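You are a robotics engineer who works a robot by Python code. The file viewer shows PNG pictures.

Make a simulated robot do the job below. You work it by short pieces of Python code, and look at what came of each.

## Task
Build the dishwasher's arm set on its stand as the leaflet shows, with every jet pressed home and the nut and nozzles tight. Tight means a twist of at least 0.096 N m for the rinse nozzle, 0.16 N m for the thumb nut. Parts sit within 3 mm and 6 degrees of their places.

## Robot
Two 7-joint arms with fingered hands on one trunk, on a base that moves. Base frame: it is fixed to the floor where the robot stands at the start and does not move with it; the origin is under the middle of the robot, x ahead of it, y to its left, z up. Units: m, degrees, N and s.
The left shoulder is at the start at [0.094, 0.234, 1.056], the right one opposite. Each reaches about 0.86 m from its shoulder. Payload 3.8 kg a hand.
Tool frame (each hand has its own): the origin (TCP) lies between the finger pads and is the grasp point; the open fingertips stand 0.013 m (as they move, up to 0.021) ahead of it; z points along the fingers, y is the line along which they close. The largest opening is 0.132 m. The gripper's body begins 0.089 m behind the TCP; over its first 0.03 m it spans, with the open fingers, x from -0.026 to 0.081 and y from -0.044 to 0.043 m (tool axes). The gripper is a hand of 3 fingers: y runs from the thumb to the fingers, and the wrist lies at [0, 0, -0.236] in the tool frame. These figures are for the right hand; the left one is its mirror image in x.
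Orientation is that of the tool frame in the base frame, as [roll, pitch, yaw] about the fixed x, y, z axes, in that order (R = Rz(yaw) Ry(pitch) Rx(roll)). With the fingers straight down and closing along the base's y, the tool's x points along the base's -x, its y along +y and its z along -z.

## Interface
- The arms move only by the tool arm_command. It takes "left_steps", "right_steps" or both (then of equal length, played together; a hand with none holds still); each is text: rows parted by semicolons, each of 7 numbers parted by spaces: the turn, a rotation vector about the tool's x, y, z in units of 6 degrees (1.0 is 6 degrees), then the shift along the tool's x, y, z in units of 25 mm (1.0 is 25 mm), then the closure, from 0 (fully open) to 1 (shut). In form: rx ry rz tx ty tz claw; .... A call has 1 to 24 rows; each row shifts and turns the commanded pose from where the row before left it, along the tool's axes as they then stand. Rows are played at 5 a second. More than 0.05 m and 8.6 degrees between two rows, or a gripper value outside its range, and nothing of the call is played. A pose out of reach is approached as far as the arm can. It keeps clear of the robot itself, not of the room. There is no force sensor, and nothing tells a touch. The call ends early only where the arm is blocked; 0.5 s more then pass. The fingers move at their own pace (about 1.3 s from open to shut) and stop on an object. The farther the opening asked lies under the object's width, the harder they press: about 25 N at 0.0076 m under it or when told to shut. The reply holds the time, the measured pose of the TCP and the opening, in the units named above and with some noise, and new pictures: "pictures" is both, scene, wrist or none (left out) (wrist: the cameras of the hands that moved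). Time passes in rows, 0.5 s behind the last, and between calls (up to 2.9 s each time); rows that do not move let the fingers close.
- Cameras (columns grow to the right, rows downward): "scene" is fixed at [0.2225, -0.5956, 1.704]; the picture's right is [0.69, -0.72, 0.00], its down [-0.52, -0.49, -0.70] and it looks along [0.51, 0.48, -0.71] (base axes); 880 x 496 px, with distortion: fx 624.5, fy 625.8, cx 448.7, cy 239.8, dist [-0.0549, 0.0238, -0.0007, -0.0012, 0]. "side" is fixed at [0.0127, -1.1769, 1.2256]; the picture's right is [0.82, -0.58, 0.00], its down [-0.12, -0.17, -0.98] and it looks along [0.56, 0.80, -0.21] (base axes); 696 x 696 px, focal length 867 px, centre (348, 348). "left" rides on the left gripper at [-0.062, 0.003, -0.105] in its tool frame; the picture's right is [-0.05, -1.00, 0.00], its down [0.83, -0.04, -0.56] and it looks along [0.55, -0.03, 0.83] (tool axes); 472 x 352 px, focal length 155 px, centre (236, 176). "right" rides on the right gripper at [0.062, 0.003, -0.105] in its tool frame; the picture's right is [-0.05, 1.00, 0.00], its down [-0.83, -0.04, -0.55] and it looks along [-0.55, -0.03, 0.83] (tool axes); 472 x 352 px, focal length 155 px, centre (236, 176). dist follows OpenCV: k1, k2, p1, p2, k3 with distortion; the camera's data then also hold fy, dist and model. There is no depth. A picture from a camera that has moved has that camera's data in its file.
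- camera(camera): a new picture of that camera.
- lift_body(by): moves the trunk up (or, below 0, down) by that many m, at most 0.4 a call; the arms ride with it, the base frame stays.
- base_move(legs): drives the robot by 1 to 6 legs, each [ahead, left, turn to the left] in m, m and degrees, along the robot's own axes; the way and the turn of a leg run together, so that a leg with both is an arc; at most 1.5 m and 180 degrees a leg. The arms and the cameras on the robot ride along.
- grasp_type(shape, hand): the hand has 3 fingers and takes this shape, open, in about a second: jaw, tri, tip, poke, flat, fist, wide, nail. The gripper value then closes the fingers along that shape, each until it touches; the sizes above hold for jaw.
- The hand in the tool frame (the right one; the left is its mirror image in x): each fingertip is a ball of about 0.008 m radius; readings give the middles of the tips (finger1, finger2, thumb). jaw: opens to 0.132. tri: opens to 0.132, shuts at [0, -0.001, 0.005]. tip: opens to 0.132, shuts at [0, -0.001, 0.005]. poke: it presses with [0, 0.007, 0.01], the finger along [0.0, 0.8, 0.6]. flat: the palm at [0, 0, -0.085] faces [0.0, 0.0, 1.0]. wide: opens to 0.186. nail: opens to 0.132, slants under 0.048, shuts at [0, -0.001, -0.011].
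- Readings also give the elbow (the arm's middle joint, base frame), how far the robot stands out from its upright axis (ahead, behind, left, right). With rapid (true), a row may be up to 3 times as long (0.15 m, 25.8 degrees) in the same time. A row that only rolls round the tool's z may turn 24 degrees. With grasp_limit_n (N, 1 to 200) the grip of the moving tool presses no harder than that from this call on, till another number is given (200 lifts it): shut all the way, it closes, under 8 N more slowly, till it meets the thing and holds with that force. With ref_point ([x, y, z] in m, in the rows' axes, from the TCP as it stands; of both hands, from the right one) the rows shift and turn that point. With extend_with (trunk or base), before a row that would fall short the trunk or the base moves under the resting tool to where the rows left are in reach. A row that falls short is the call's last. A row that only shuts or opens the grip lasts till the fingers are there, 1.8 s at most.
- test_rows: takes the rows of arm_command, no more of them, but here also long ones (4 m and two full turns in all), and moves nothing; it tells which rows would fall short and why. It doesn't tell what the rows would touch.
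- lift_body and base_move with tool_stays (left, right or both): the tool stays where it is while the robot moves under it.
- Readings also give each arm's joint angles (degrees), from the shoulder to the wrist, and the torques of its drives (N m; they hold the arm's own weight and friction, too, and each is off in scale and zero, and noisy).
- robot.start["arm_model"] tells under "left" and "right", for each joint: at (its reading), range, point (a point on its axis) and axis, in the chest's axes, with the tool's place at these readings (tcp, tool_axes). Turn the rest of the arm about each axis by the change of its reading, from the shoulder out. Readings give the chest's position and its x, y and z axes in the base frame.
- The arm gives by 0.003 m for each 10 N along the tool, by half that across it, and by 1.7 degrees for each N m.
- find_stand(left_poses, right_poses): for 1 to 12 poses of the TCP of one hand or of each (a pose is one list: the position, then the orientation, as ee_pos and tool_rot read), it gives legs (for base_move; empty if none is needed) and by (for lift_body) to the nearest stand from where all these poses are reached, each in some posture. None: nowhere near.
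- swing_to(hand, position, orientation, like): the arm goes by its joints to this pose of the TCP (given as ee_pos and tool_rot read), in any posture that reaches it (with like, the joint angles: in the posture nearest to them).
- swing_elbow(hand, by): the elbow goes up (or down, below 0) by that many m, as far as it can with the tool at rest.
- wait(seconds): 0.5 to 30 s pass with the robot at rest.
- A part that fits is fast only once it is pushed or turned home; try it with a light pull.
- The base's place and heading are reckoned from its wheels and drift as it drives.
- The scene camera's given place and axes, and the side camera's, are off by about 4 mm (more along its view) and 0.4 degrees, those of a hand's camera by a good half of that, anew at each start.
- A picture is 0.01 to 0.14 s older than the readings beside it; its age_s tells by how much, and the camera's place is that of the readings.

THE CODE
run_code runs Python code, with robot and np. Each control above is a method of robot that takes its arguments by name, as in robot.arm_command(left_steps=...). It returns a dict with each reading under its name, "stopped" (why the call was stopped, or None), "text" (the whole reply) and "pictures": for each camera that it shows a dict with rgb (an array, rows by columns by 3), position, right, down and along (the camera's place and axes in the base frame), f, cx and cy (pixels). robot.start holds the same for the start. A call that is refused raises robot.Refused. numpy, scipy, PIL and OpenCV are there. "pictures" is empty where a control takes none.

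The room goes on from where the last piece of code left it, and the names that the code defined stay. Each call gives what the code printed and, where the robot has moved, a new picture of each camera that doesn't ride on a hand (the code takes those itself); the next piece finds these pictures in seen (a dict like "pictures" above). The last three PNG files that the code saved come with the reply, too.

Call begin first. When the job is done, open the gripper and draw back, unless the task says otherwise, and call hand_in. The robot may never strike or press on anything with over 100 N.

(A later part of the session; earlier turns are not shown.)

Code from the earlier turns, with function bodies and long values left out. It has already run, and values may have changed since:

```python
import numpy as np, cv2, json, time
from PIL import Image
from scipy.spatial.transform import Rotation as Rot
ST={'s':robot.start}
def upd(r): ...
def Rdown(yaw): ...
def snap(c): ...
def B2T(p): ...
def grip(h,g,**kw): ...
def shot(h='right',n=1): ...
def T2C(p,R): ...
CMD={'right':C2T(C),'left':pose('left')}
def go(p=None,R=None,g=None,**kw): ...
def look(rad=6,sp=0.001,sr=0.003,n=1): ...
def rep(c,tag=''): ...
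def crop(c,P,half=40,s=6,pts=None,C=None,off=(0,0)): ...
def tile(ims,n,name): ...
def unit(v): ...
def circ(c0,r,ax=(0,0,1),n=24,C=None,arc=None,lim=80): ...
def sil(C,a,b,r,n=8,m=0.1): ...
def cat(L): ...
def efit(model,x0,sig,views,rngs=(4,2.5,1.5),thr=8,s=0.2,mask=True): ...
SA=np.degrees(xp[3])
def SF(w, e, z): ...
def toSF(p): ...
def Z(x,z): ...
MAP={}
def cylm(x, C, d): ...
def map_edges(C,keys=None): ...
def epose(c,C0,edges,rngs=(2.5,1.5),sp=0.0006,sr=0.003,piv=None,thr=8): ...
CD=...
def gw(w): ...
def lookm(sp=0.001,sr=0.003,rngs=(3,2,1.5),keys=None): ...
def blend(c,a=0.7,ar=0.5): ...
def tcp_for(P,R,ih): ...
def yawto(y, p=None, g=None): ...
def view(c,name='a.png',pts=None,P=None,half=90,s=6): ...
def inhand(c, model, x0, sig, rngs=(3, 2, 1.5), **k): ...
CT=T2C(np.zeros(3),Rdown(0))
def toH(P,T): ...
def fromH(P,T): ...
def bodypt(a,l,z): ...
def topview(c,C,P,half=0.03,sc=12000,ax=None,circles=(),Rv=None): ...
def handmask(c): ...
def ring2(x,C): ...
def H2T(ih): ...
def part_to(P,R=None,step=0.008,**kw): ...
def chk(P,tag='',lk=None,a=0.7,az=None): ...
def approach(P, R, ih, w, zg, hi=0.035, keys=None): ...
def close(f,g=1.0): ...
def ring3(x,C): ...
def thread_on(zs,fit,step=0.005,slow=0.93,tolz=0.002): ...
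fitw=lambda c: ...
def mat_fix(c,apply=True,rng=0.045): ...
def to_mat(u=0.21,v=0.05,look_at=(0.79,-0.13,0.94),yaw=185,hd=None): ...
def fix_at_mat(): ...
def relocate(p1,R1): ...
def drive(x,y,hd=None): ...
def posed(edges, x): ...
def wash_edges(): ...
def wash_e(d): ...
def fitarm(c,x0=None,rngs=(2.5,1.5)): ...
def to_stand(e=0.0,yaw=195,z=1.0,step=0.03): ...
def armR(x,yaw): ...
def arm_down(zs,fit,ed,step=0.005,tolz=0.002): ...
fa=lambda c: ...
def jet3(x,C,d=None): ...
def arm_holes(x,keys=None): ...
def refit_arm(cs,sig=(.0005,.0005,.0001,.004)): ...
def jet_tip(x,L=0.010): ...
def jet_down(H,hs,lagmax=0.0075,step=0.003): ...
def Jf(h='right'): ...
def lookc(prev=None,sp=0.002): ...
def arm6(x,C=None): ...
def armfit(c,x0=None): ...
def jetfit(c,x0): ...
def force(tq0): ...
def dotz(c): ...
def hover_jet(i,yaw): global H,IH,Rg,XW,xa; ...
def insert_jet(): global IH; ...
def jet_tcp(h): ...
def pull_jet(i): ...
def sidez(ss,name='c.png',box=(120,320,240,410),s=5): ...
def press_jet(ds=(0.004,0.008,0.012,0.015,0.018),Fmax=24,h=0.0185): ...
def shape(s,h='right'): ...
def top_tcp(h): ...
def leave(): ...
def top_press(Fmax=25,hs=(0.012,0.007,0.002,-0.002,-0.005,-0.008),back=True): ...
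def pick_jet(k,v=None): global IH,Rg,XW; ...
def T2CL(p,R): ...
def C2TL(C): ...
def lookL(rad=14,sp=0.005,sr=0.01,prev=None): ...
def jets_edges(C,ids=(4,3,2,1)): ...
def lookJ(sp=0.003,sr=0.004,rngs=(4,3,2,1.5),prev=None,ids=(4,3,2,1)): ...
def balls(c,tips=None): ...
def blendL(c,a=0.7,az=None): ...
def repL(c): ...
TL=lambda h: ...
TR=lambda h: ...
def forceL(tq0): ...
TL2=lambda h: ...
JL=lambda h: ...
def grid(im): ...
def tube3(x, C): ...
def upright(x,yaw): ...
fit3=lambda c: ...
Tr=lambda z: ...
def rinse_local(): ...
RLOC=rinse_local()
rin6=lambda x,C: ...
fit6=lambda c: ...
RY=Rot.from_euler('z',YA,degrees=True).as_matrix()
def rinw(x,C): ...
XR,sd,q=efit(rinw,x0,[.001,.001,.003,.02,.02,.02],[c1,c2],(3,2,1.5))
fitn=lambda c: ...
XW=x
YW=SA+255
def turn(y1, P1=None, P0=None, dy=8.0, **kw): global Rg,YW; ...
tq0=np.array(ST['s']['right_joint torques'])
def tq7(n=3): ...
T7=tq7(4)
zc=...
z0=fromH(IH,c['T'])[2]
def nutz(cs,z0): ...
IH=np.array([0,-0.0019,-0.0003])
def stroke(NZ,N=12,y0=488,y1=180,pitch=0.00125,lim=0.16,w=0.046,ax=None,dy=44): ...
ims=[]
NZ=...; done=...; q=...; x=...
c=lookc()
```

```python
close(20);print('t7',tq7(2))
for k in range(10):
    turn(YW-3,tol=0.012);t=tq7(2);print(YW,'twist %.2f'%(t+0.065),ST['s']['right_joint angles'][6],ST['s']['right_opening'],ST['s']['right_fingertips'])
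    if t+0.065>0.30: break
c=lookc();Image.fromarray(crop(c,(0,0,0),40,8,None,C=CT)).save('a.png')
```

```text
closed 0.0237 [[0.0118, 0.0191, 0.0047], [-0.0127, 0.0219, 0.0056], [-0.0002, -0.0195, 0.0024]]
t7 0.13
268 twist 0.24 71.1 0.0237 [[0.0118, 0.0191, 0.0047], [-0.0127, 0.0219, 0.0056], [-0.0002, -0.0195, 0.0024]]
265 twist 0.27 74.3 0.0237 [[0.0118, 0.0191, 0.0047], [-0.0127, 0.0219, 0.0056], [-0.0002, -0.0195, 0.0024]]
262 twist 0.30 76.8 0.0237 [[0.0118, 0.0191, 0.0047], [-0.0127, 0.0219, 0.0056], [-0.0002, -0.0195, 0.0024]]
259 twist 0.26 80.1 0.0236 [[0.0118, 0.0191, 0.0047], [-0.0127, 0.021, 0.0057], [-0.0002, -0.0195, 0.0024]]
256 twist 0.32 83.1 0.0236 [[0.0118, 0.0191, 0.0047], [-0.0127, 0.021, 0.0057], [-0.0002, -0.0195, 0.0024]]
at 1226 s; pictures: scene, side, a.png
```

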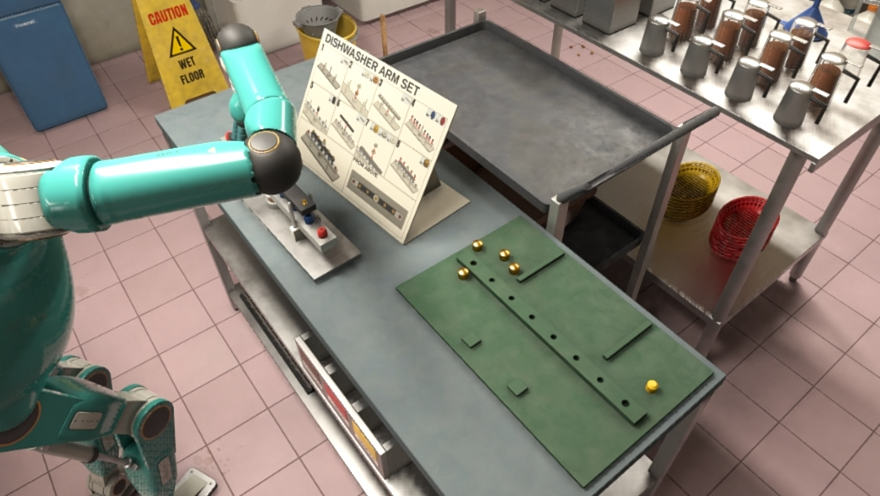

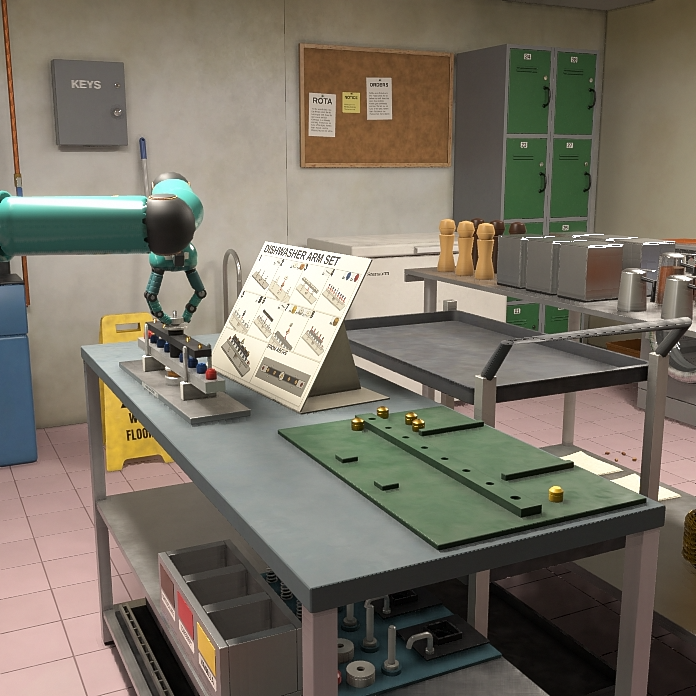

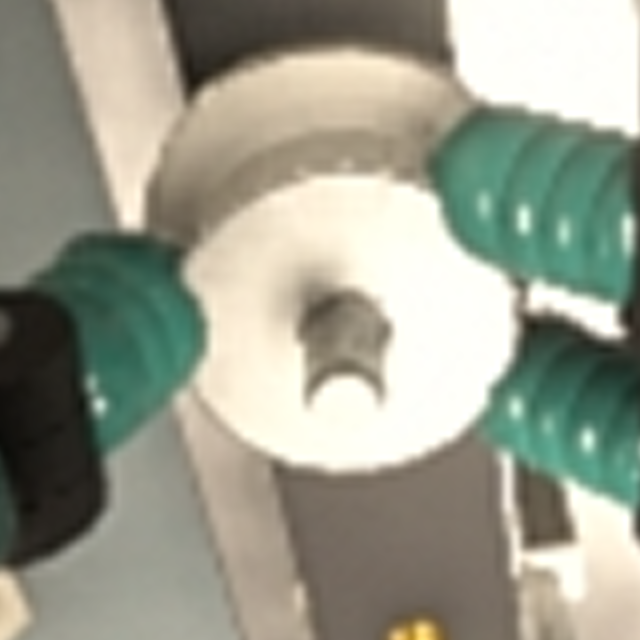

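```python
grip('right',gw(0.046));print('rest',tq7(3));c0=look();go(Z(CMD['right'][0],0.96),step=0.006);c1=look();go(Z(CMD['right'][0],0.99),step=0.015);c2=look()
x,q=nutz([c0,c1],0.933);print('nut',(toSF(x)*1000).round(2),q);NZ=x[2]
RLOC2=tuple(a[np.hypot(RLOC[0][:,0],RLOC[0][:,1])>0.04] for a in RLOC)
def rinw(x,C):
    R=RY@Rot.from_rotvec(x[3:6]).as_matrix();return RLOC2[0]@R.T+x[:3],RLOC2[1]@R.T
XR,sd,q=efit(rinw,XR,[.001,.001,.001,.01,.01,.02],[c0,c1,c2],(3,2,1.5));print((toSF(XR[:3])*1000).round(2),np.degrees(XR[3:]).round(2),q)
ss=np.mean([snap('side')['rgb'] for i in range(3)],0).astype('u1')
tile([crop(c2,SF(0,0,0.9),90,4,rinw(XR,0)[0]),cv2.resize(ss[300:372,140:212],None,fx=10,fy=10,interpolation=cv2.INTER_CUBIC)],2,'a.png')
```

```text
rest -0.13333333333333333
nut [ -0.24   0.27 933.35] (132, 0.271)
[  0.67   0.42 900.24] [ 0.91 -0.23 -0.57] (293, 0.19)
at 1231 s; pictures: scene, side, a.png
```

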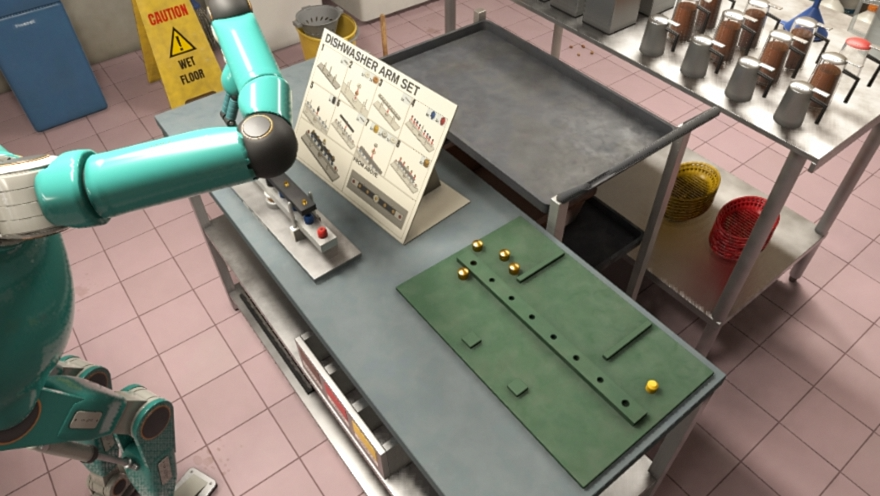

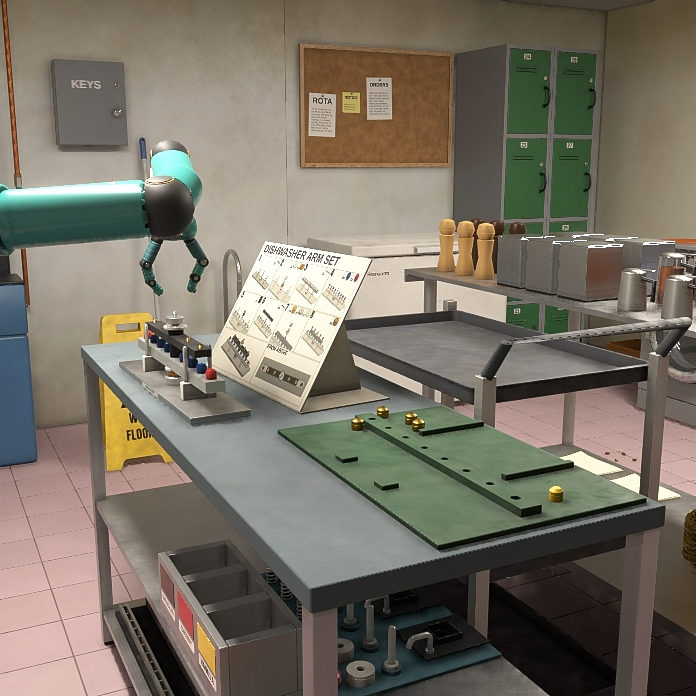

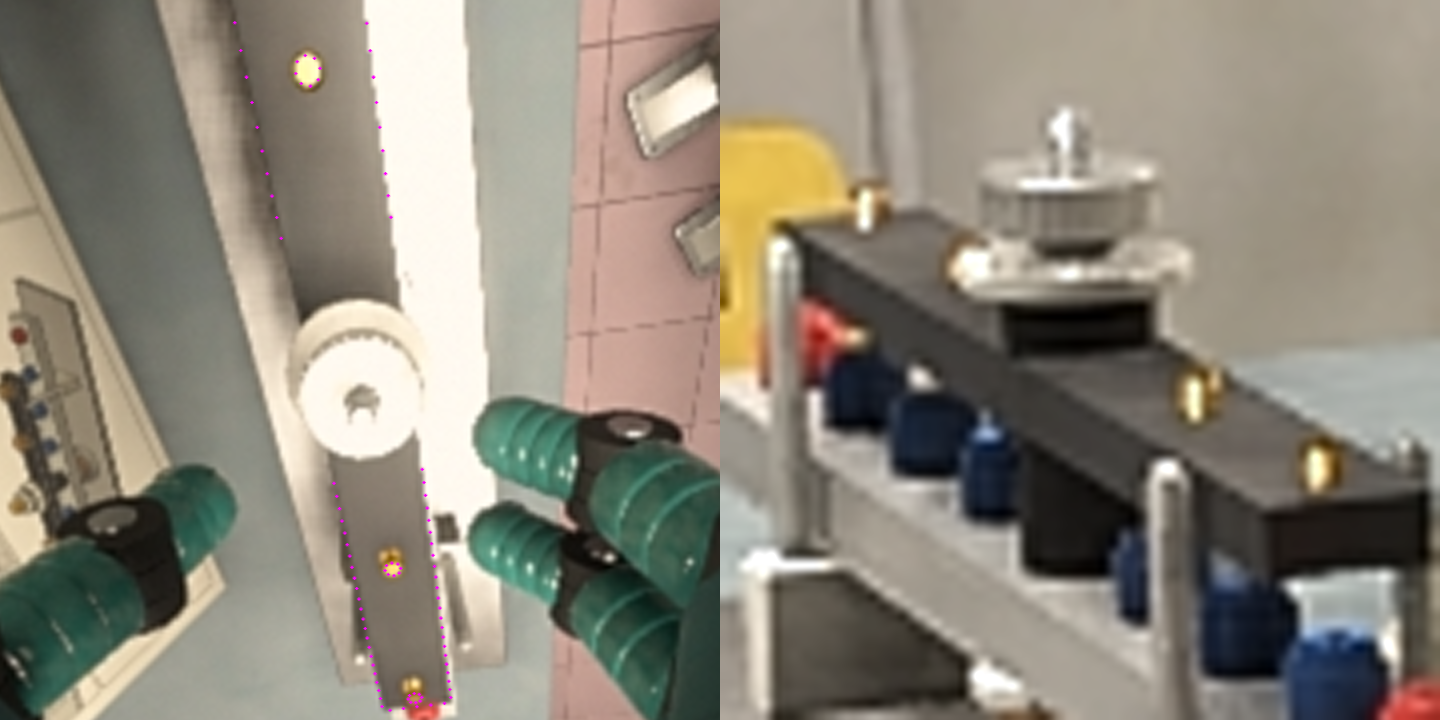

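```python
b=MAP['cap'][1].copy();to_mat(0.21,B2T(b)[1]*0.5+0.13)
Rg=Rdown(172);c,Tg=approach(b,Rg,(0,0.003,0),0.032,0.8112)
ss=np.mean([snap('side')['rgb'] for i in range(3)],0).astype('u1')
tile([crop(c,b+[0,0,0.008],25,14,cylm(b,c['C'],CD)[0]),cv2.resize(ss[470:520,530:580],None,fx=14,fy=14,interpolation=cv2.INTER_CUBIC)],2,'a.png');cA=c
```

```text
matfix 6.0 1.5 score 228 next 142
(126, 0.103)
fix [1.  0.8 0.8] 0.45
 [ 842.83 -475.02  846.5 ] [ -0.08  -0.02 172.16] n (38, 0.086) cam-cmd [ 0.15 -0.69  0.3 ] [-0.02  0.08  0.16]
 [ 842.54 -474.38  828.56] [ -0.02  -0.02 172.05] n (39, 0.11) cam-cmd [-0.14 -0.05  1.36] [-0.02  0.02  0.05]
at 1244 s; pictures: scene, side, a.png
```

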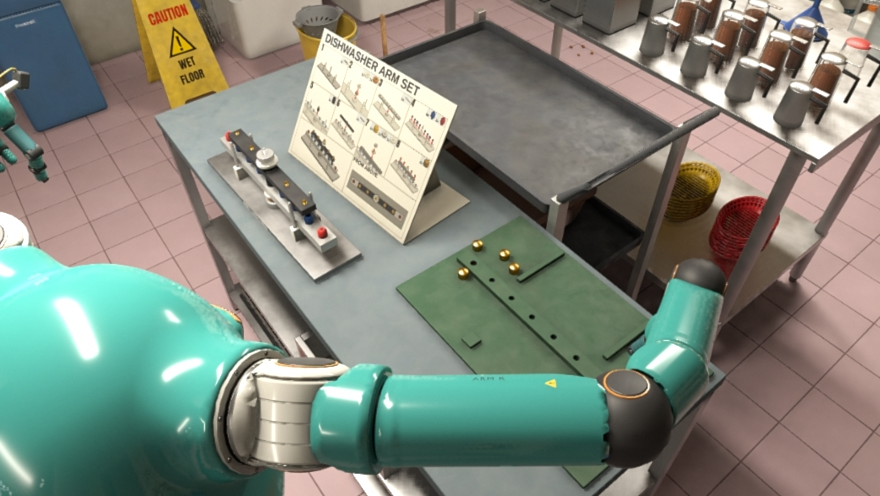

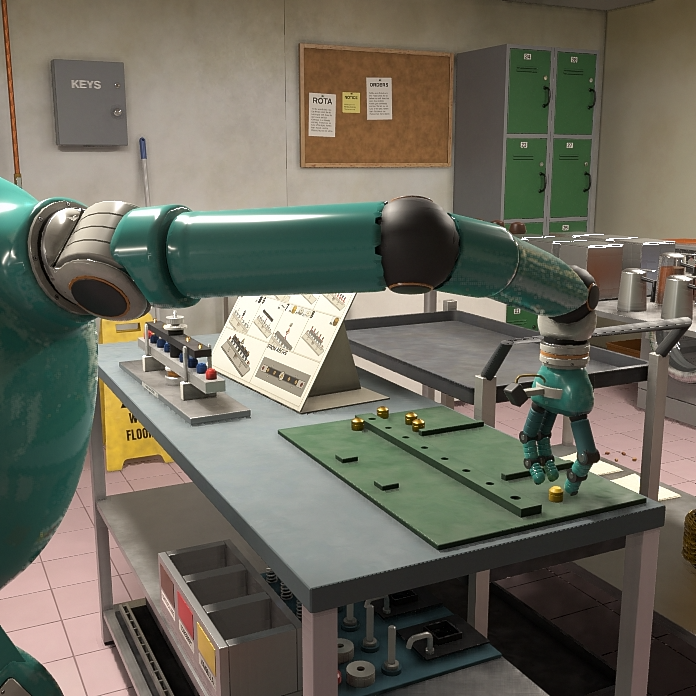

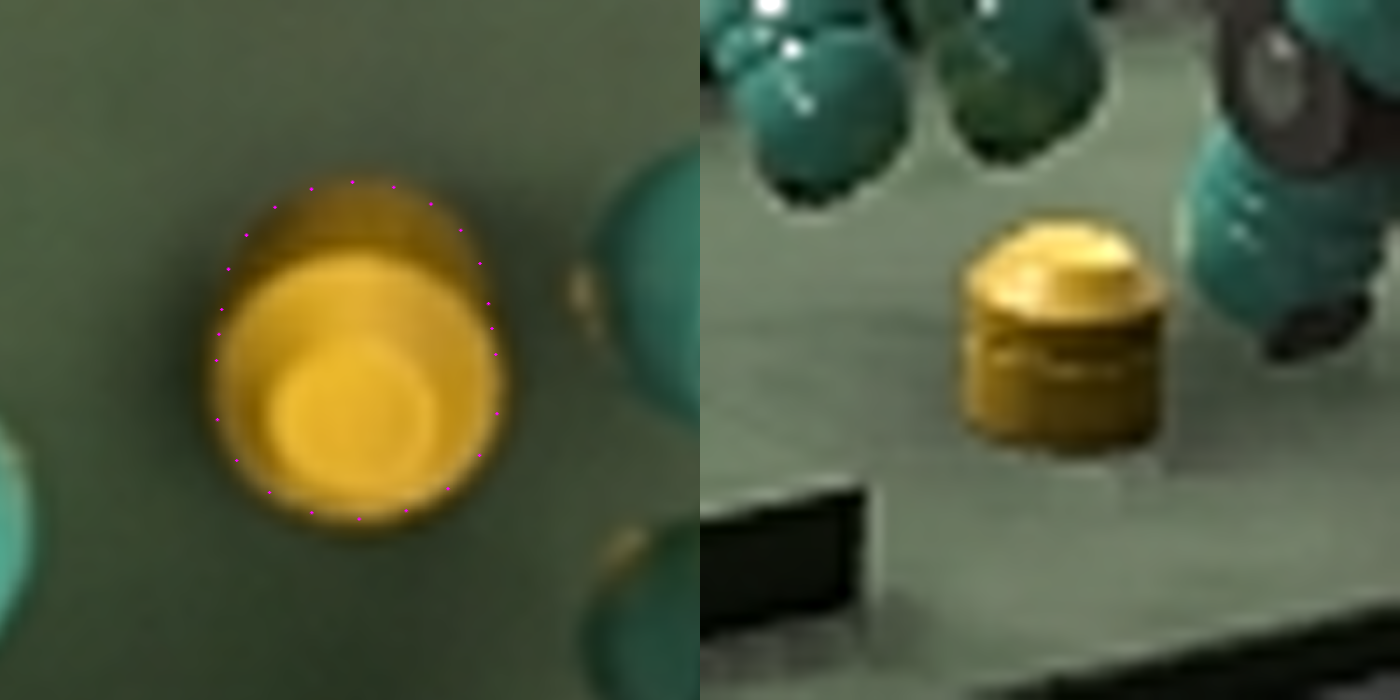

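```python
def cap3(x,C,d=None):
    d=CD3 if d is None else d;ax=unit([x[3],x[4],1]);b=x[:3]
    return cat([circ(b,d[0],ax,n=14,C=C,arc='near',lim=65),sil(C,b,b+ax*d[1],d[0],3,0.2),circ(b+ax*d[1],d[0],ax,n=32),circ(b+ax*d[3],d[2],ax,n=20)])
p0=CMD['right'][0].copy();cs=[]
for d in ((0,0,0.012),(-0.025,0,0.012),(0.025,0,0.012),(0,0,0.012),(0,0,0)):
    go(p0+np.array(d),step=0.008);c=shot();c['C']=T2C(*CMD['right']);cs.append(c)
m=lambda x,C:cap3(np.r_[x[:3],0,0],C,x[3:7])
x,sd,q=efit(m,np.r_[b[:2],0.7965,0.009,0.0125,0.005,0.0168],[.002,.002,.002,.0005,.001,.001,.002],cs,(3,2,1.5));print((x*1000).round(2),(sd*1000).round(2),q)
CD3=x[3:7].copy();bc=x[:3].copy()
tile([crop(c,bc+[0,0,0.008],22,9,m(x,c['C'])[0]) for c in cs[:3]+cs[4:]],4,'a.png')
```

```text
[ 843.09 -471.53  796.06    9.05   12.43    5.47   17.85] [0.08 0.02 0.2  0.02 0.14 0.04 0.16] (311, 0.253)
at 1250 s; pictures: scene, side, a.png
```

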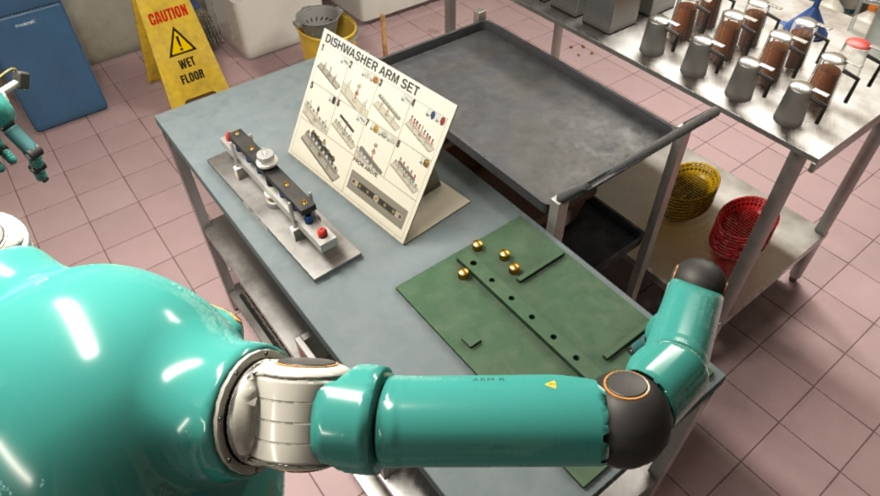

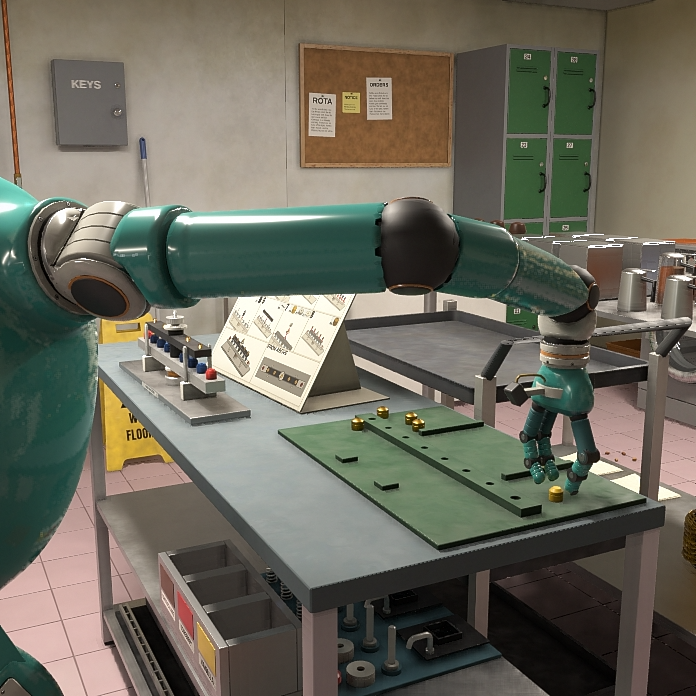

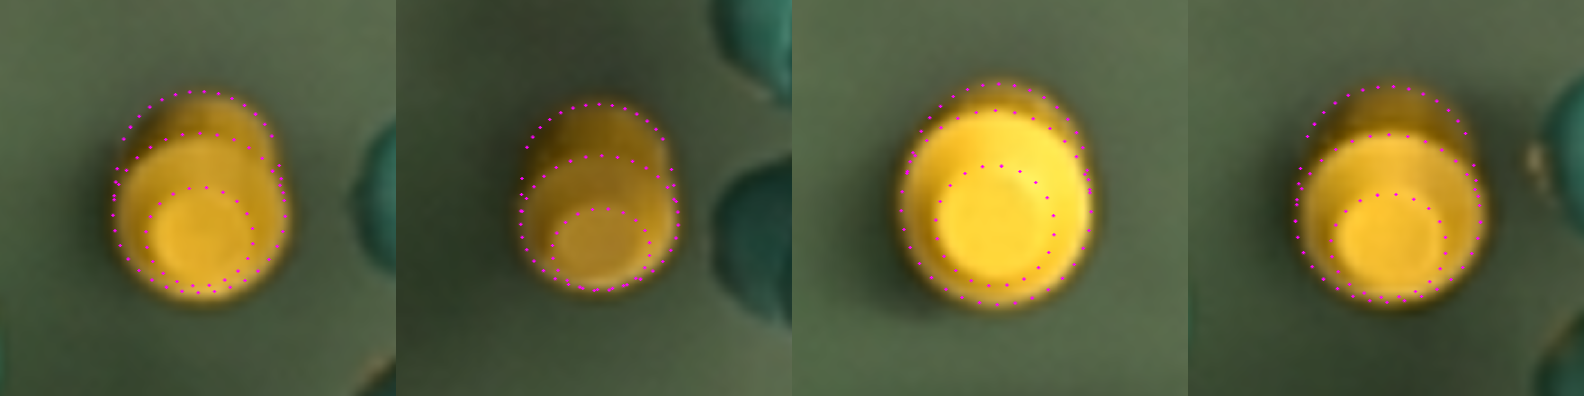

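```python
Tg=Z(tcp_for(bc,Rg,(0,0.003,0)),bc[2]+0.0146);tq0=np.array(ST['s']['right_joint torques'])
go(Tg,step=0.004);c=shot();print('F',force(tq0));h0=toH(bc,CMD['right'])
x,sd,q=inhand(c,cap3,np.r_[h0,0,0],[.002,.002,.0004,.001,.001]);print('before',(h0*1000).round(2),(x*1000).round(2),q)
del MAP['cap'];close(14);c=shot()
x,sd,q=inhand(c,cap3,x,[.003,.003,.0003,.02,.02]);print('ih',(x*1000).round(2),q);im0=crop(c,(0,0,-0.004),26,12,cap3(x,CT)[0],C=CT)
go(CMD['right'][0]+[0,0,0.012],step=0.003);go(CMD['right'][0]+[0,0,0.03],step=0.01);c=shot()
x,sd,q=inhand(c,cap3,x,[.003,.003,.0003,.02,.02]);print('ih',(x*1000).round(2),q,c['open']);XW=x
tile([im0,crop(c,(0,0,-0.004),26,12,cap3(x,CT)[0],C=CT)],2,'a.png')
```

```text
F -0.09906293938414594
before [ -0.   -3.  -14.6] [ -0.17  -2.85 -14.31  -0.     0.15] (68, 0.126)
closed 0.0073 [[0.0121, 0.0098, 0.005], [-0.0121, 0.0116, 0.0055], [0.0006, -0.0131, 0.0039]]
ih [ -0.25  -1.76 -14.28  14.83 -28.  ] (46, 0.22)
ih [ -0.26  -1.62 -14.36  11.78 -40.64] (48, 0.173) 0.0073
at 1255 s; pictures: scene, side, a.png
```

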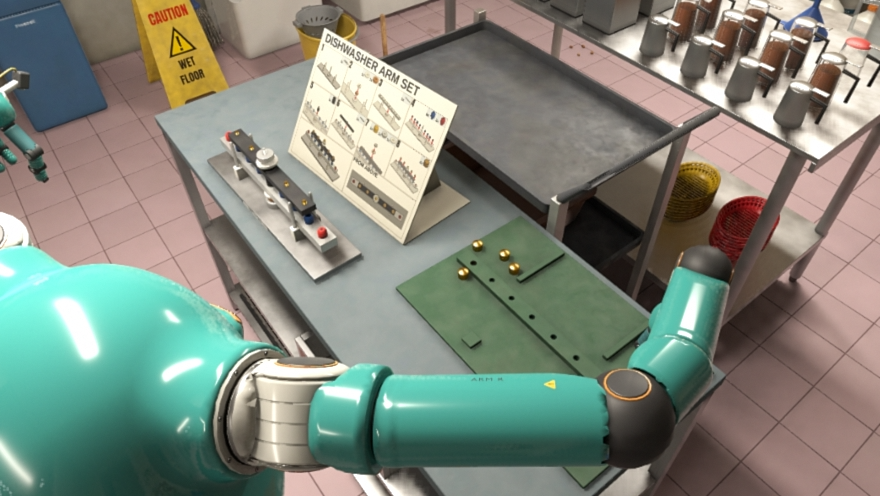

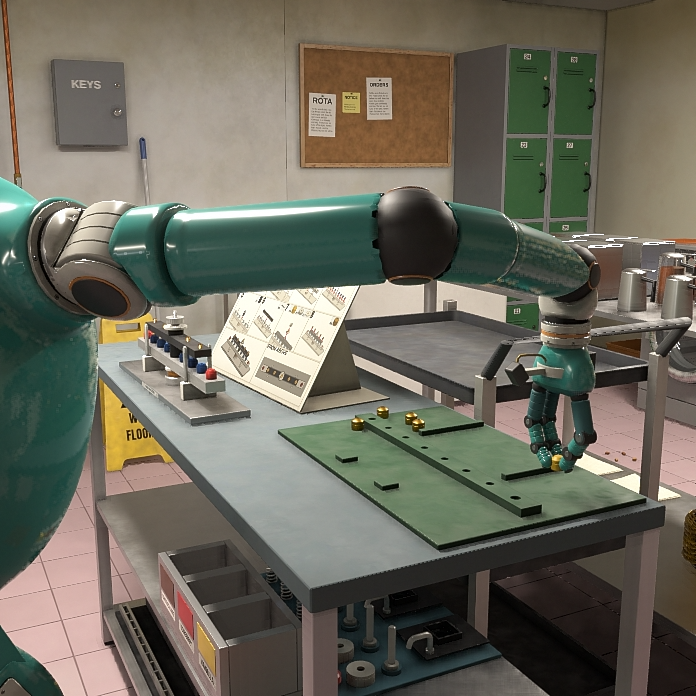

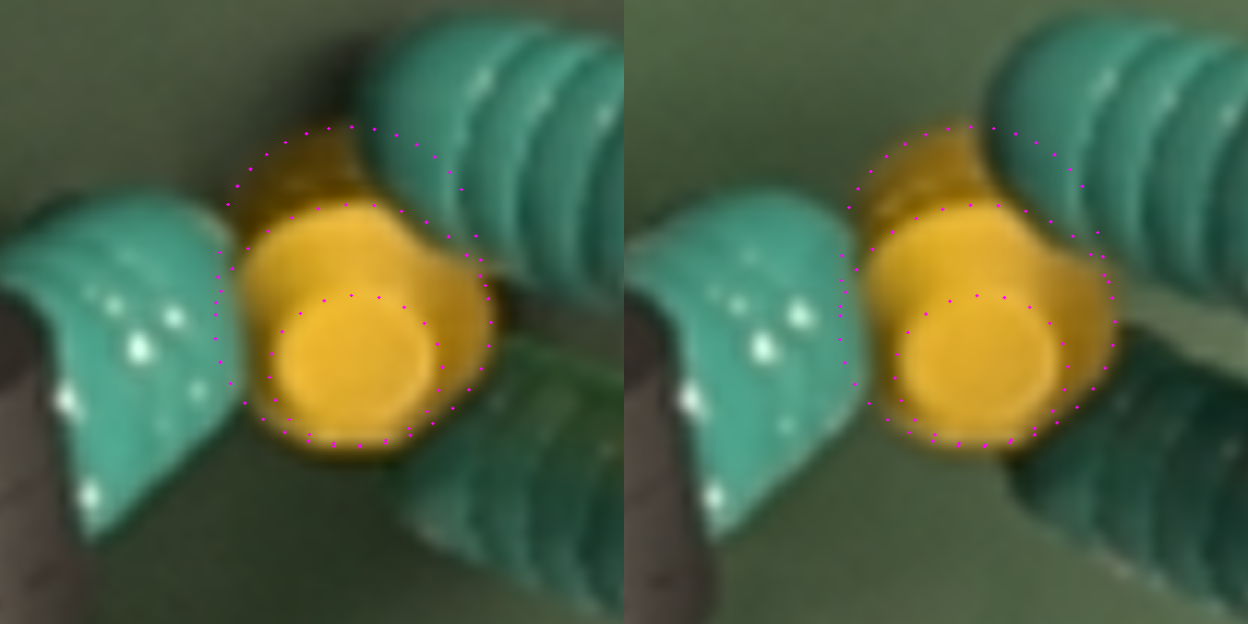

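```python
to_stand(0,195);yawto(SA+255,SF(0,0,1.0));YW=SA+255;Rg=Rdown(YW)
fitc=lambda c:inhand(c,cap3,XW,[.002,.002,.0003,.03,.03],(2,1.5))[0]
c=look();rep(c);blend(c,0.8,0.7);XW=fitc(c);print((XW*1000).round(2));IH=XW[:3].copy();xs_=[]
for z in(0.965,0.953):
    part_to(SF(0,0,z),step=0.01);c=chk(SF(0,0,z),z,a=0.5);xs_.append(fitc(c));print((xs_[-1]*1000).round(2))
ss=np.mean([snap('side')['rgb'] for i in range(3)],0).astype('u1')
tile([crop(c,(0,0,-0.008),30,12,cap3(XW,CT)[0],C=CT),cv2.resize(ss[280:340,145:205],None,fx=12,fy=12,interpolation=cv2.INTER_CUBIC)],2,'a.png')
```

```text
n 71
fix [ 0.8 -7.   1.1] -0.64
 [ 688.9   352.69 1000.18] [  -0.11   -0.29 -111.28] n 62 cam-cmd [0.17 0.69 0.18] [-0.29  0.11  0.21]
[ -0.73  -2.22 -14.9    3.48 -31.36]
0.965 part err [ 0.55 -0.43 -0.49] tilt [0.23 0.09] n 53 open 0.0077 tq [11.38, 4.55, 4.69, -0.95, -0.1, 0.03, -0.09]
[ -0.85  -2.25 -15.31  -4.28 -29.67]
0.953 part err [-0.31  0.28 -0.19] tilt [0.22 0.1 ] n 47 open 0.0077 tq [11.37, 4.7, 4.8, -0.91, -0.05, 0.04, -0.13]
[ -0.94  -2.28 -15.31  -1.15 -27.44]
at 1268 s; pictures: scene, side, a.png
```

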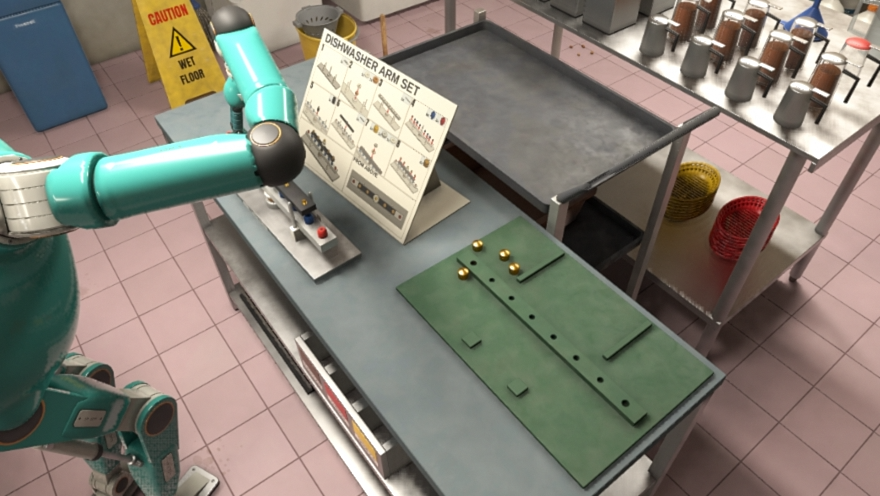

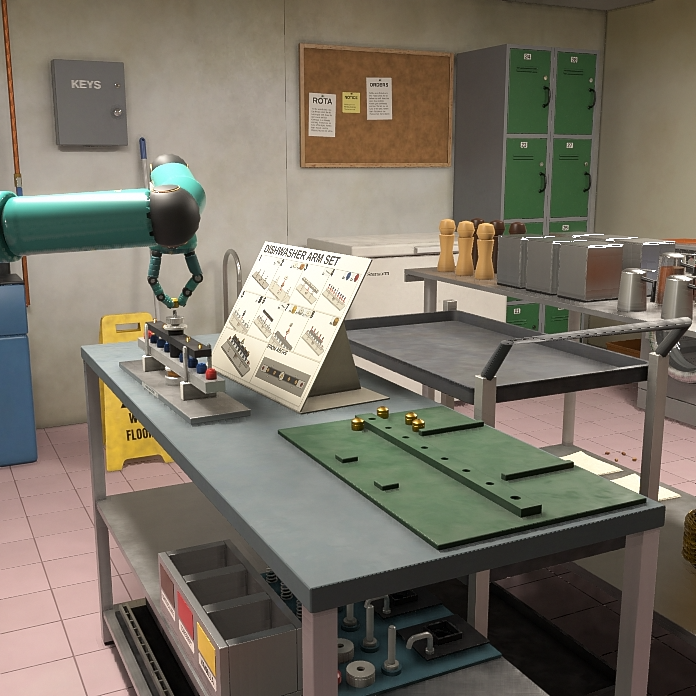

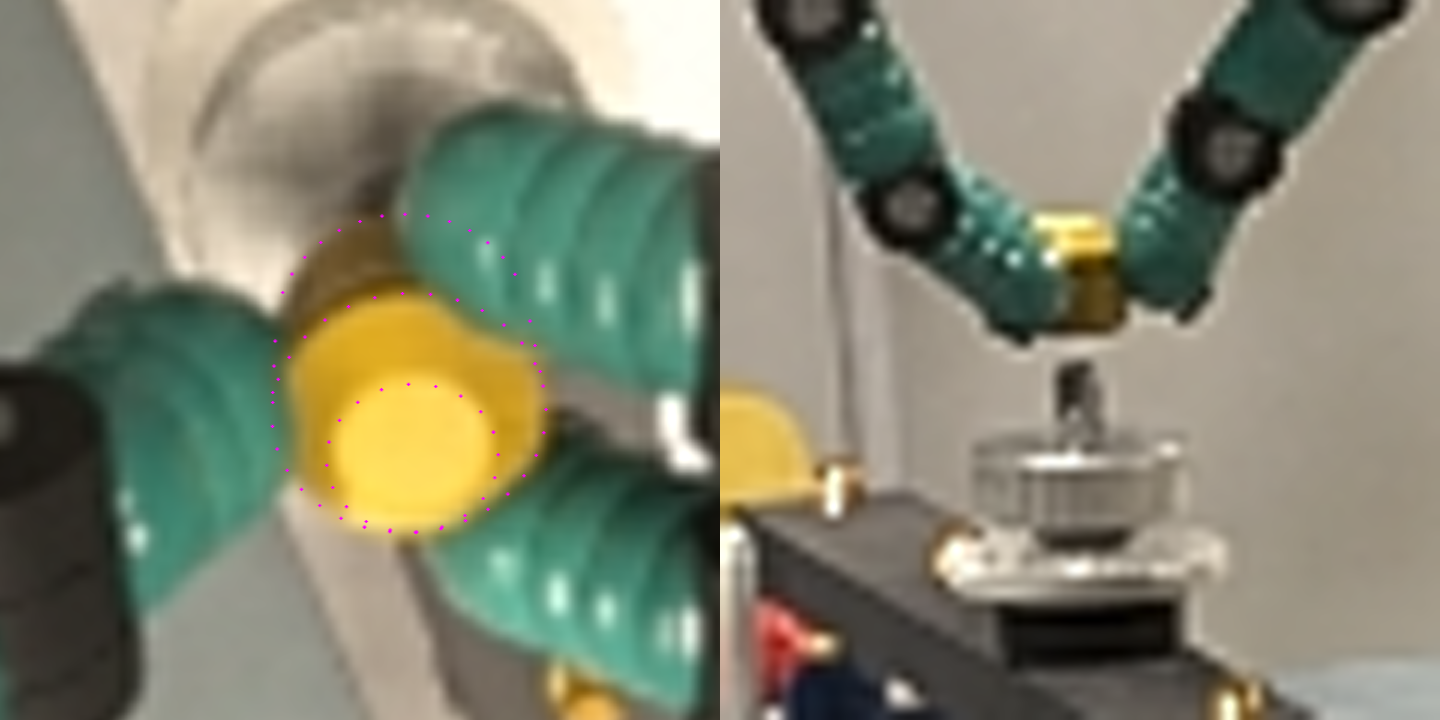

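```python
XW[2]=-0.0144;fitc=lambda c:inhand(c,cap3,XW,[.002,.002,.00002,.03,.03],(2,1.5))[0]
XW=fitc(c);print((XW*1000).round(2));IH=XW[:3].copy()
part_to(SF(0,0,0.950),step=0.002);c=chk(SF(0,0,0.950),a=0.3);tq0=np.array(ST['s']['right_joint torques']);ims=[]
for z in np.arange(0.9475,0.9325,-0.002):
    P=SF(0,0,z);part_to(P,step=0.002,tol=0.012);c=lookc(c);x=fitc(c);e=fromH(IH,c['T'])-P;F=force(tq0)
    print('%.4f'%z,(e*1000).round(2),'n',c['n'],'F %.1f'%F,'ih',((x-XW)*1000).round(2))
    ims.append(crop(c,(0,0,-0.008),30,6,None,C=CT))
    if e[2]>0.0018 or F>4.5 or np.linalg.norm((x-XW)[:2])>0.001: break
tile(ims[-8:],4,'a.png');zc=z
ss=np.mean([snap('side')['rgb'] for i in range(3)],0).astype('u1');Image.fromarray(cv2.resize(ss[285:345,145:205],None,fx=12,fy=12,interpolation=cv2.INTER_CUBIC)).save('b.png')
```

```text
[ -0.4   -2.39 -14.4   -2.46 -23.24]
 part err [-0.23 -0.18  0.45] tilt [0.23 0.08] n 45 open 0.0077 tq [11.6, 4.75, 4.82, -0.76, -0.08, 0.04, -0.07]
0.9475 [-0.16 -0.17  0.19] n 43 F 0.6 ih [-0.12  0.   -0.    7.69  3.33]
0.9455 [-0.09 -0.41 -0.13] n 42 F 0.1 ih [-0.09  0.02 -0.    7.31 -5.34]
0.9435 [-0.11 -0.45 -0.01] n 42 F 0.3 ih [-0.05  0.02 -0.    2.32 -1.91]
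0.9415 [-0.08 -0.38  0.51] n 42 F 0.5 ih [  0.2    0.5   -0.   -18.57 -27.  ]
0.9395 [-0.12 -0.36  0.5 ] n 41 F 0.2 ih [  0.21   0.55  -0.   -19.8  -35.08]
0.9375 [-0.12 -0.13  0.8 ] n 40 F 1.5 ih [ -0.4    0.44  -0.    14.49 -23.85]
0.9355 [-0.21 -0.03  2.47] n 40 F 4.3 ih [ -0.48   0.5   -0.    11.11 -29.37]
at 1273 s; pictures: scene, side, a.png, b.png
```

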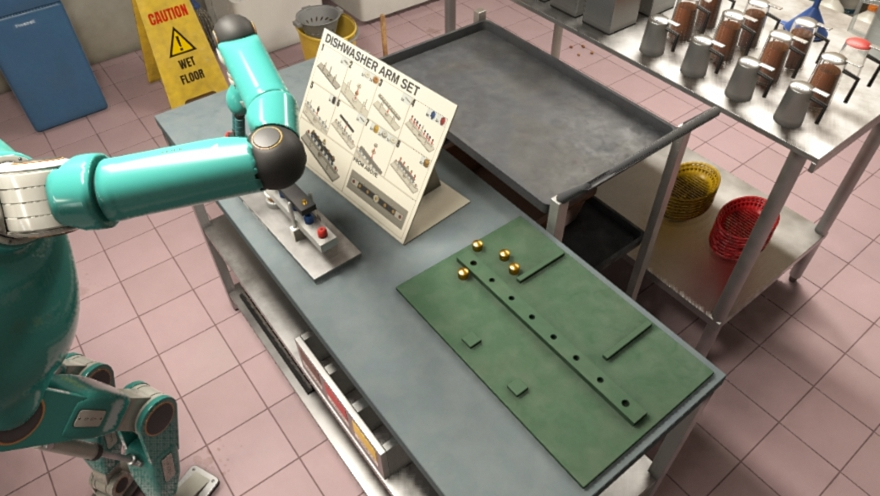

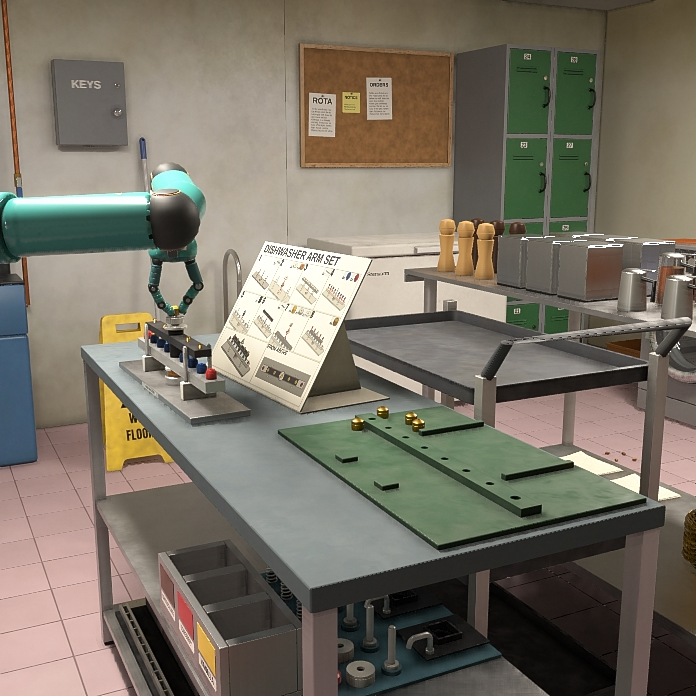

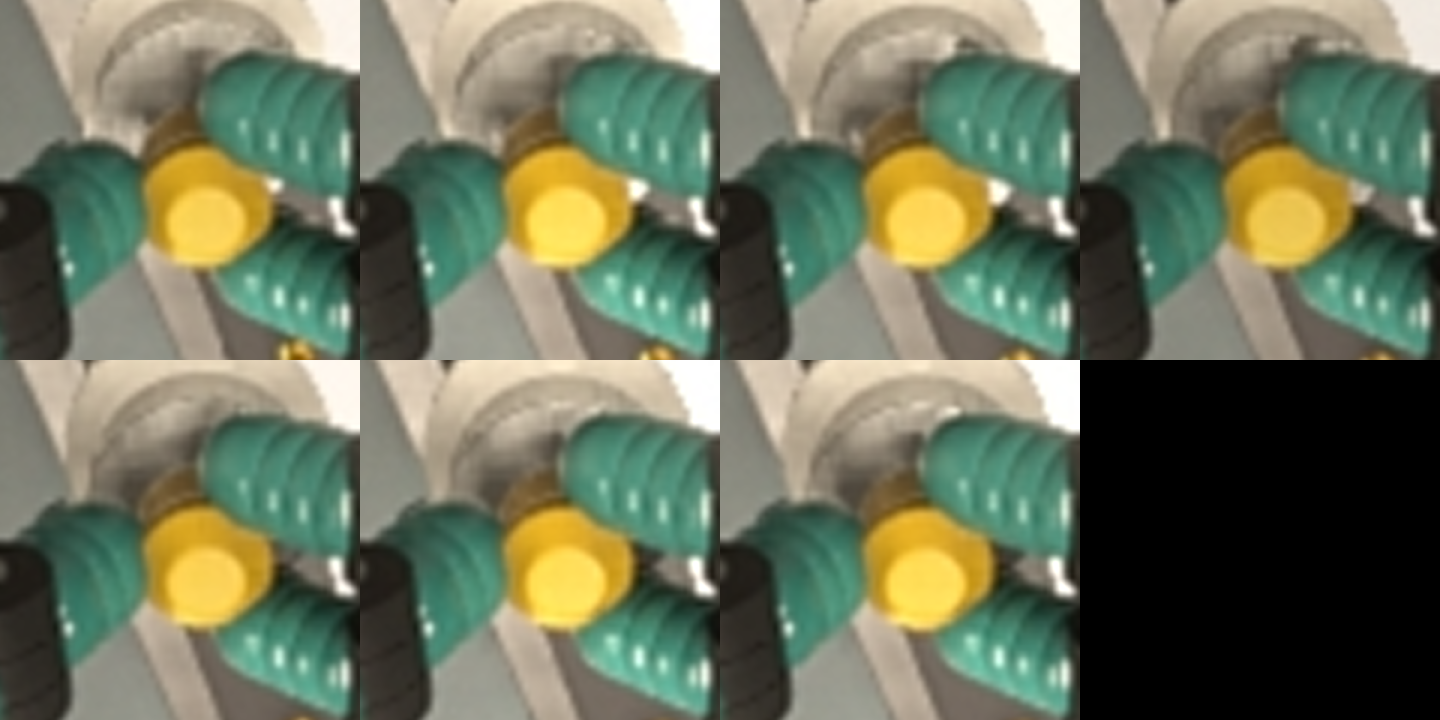

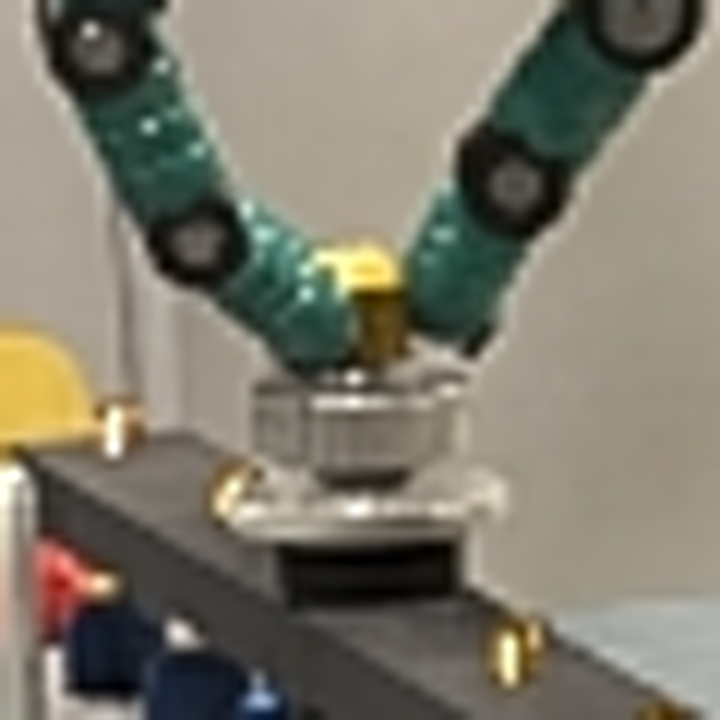

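```python
part_to(SF(0,0,0.9378),step=0.002,tol=0.012);grip('right',gw(0.028));c0=look()
def capz(cs,z0):
    x,sd,q=efit(lambda x,C:cap3(np.r_[x,0,0],C),SF(0,0,z0),[.0001,.0001,.003],cs,(3,2,1.5));return x[2],q
print('cap base',capz([c0],0.938));im0=crop(c0,SF(0,0,0.945),30,8)
def top_press2(P,Fmax=25,hs=(0.012,0.008,0.004,0.001,-0.002,-0.005,-0.008)):
    go(Z(CMD['right'][0],P[2]+0.04),step=0.008);grip('right',1.0,grasp_limit_n=25);upd(robot.wait(seconds=1.0))
    ty=ST['s']['right_fingertips'][2][1]
    T=lambda h:Z(tcp_for(P,Rg,(0,ty-0.0025,0)),P[2]+h)-0.1*max(0,0.012-h)*np.array([0.85,0.5,0])
    go(T(0.034),step=0.008);c=look();blend(c,0.5,0.3)
    go(T(0.018),step=0.005);c=lookc();tq0=np.array(ST['s']['right_joint torques']);print(' tips',c['tips'])
    for h in hs:
        go(T(h),step=0.002,tol=0.03);c=lookc(c);F=force(tq0);d=c['T'][0]-T(0.012)
        print(' top',h,'F %.1f'%F,'tcp',(d*1000).round(2),c['n'],c['tips'][2])
        if F>Fmax or d[2]<-0.008 or np.linalg.norm(d[:2])>0.003: break
    s=snap('side');go(T(0.04),step=0.004,tol=0.02);return s
s=top_press2(SF(0,0,0.956))
grip('right',gw(0.028));part_to(SF(0,0,0.955),step=0.008);c=look();blend(c,0.4,0.3);part_to(SF(0,0,0.9385),step=0.004);c1=look();print('cap base',capz([c1],0.938))
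tile([im0,crop(c1,SF(0,0,0.945),30,8),cv2.resize(s['rgb'][285:345,145:205],None,fx=8,fy=8,interpolation=cv2.INTER_CUBIC)],3,'a.png')
```

```text
cap base (np.float64(0.9382391051979605), (67, 0.165))
 tips [[0.0122, 0.0004, 0.0031], [-0.0122, 0.0012, 0.0032], [-0.0004, -0.0021, 0.0027]]
 top 0.012 F 0.5 tcp [0.05 0.13 0.56] 49 [-0.0004, -0.0021, 0.0027]
 top 0.008 F 6.4 tcp [ 0.35  0.1  -0.78] 49 [-0.0004, -0.0021, 0.0005]
 top 0.004 F 12.5 tcp [ 0.59 -0.14 -1.33] 50 [0.0011, -0.0019, 0.0002]
 top 0.001 F 19.0 tcp [ 1.36 -0.46 -1.99] 50 [-0.001, -0.0013, -0.0002]
 top -0.002 F 23.1 tcp [ 1.48 -0.54 -2.27] 50 [0.0004, -0.0011, 0.0003]
 top -0.005 F 28.9 tcp [ 1.61 -0.68 -2.37] 49 [0.0004, -0.0011, 0.0003]
cap base (np.float64(0.9381690470192486), (68, 0.14))
at 1291 s; pictures: scene, side, a.png
```

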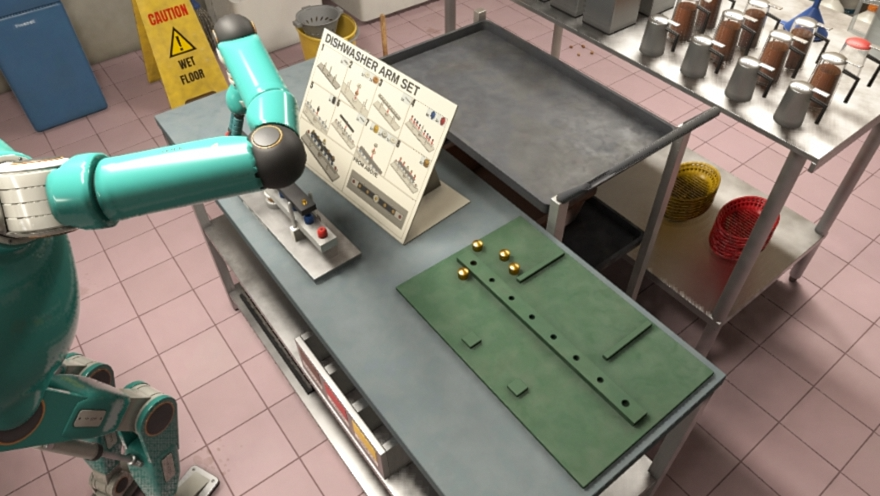

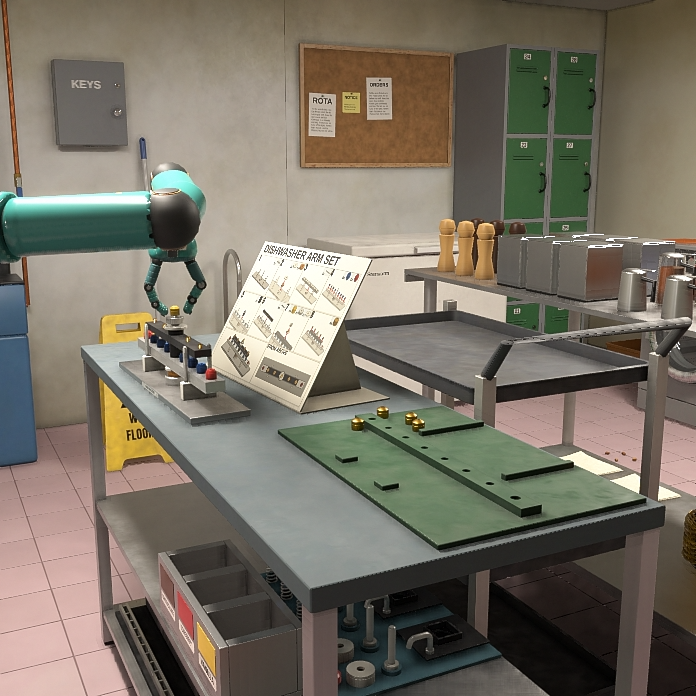

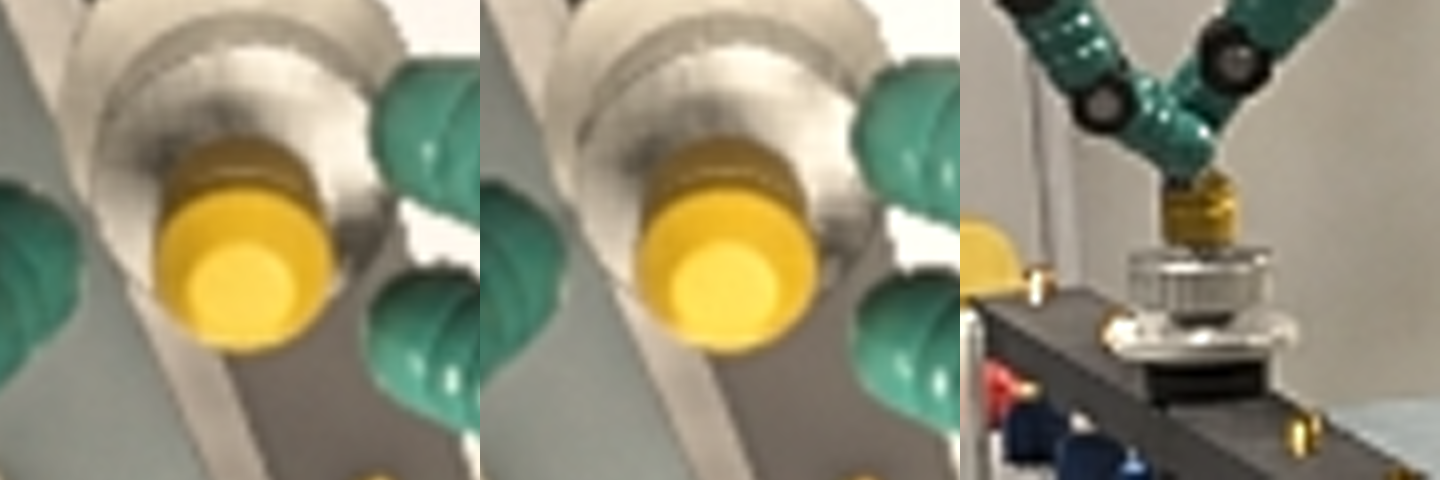

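```python
close(12);c0=lookc();tq0=np.array(ST['s']['right_joint torques']);p0=CMD['right'][0].copy();z0=capz([c0],0.938)[0]
for dz in(0.0015,0.003):
    go(p0+[0,0,dz],step=0.0015,tol=0.012);c=lookc(c0);F=force(tq0);print(dz,'hand rose %.2f'%((c['T'][0][2]-c0['T'][0][2])*1000),'cap rose %.2f'%((capz([c],z0)[0]-z0)*1000),'F %.1f'%F)
    if F<-3.5: break
ims=[crop(c0,SF(0,0,0.945),30,8),crop(c,SF(0,0,0.945),30,8)]
go(p0,step=0.0015,tol=0.012);grip('right',gw(0.028));c1=look();print('cap base',capz([c1],0.938));tile(ims+[crop(c1,SF(0,0,0.945),30,8)],3,'a.png')
```

```text
closed 0.0085 [[0.0118, 0.0093, 0.0054], [-0.012, 0.0122, 0.005], [0.0003, -0.0134, 0.0037]]
0.0015 hand rose 0.15 cap rose 0.00 F -1.8
0.003 hand rose 0.97 cap rose -0.09 F -6.1
cap base (np.float64(0.938287680920219), (69, 0.171))
at 1296 s; pictures: scene, side, a.png
```

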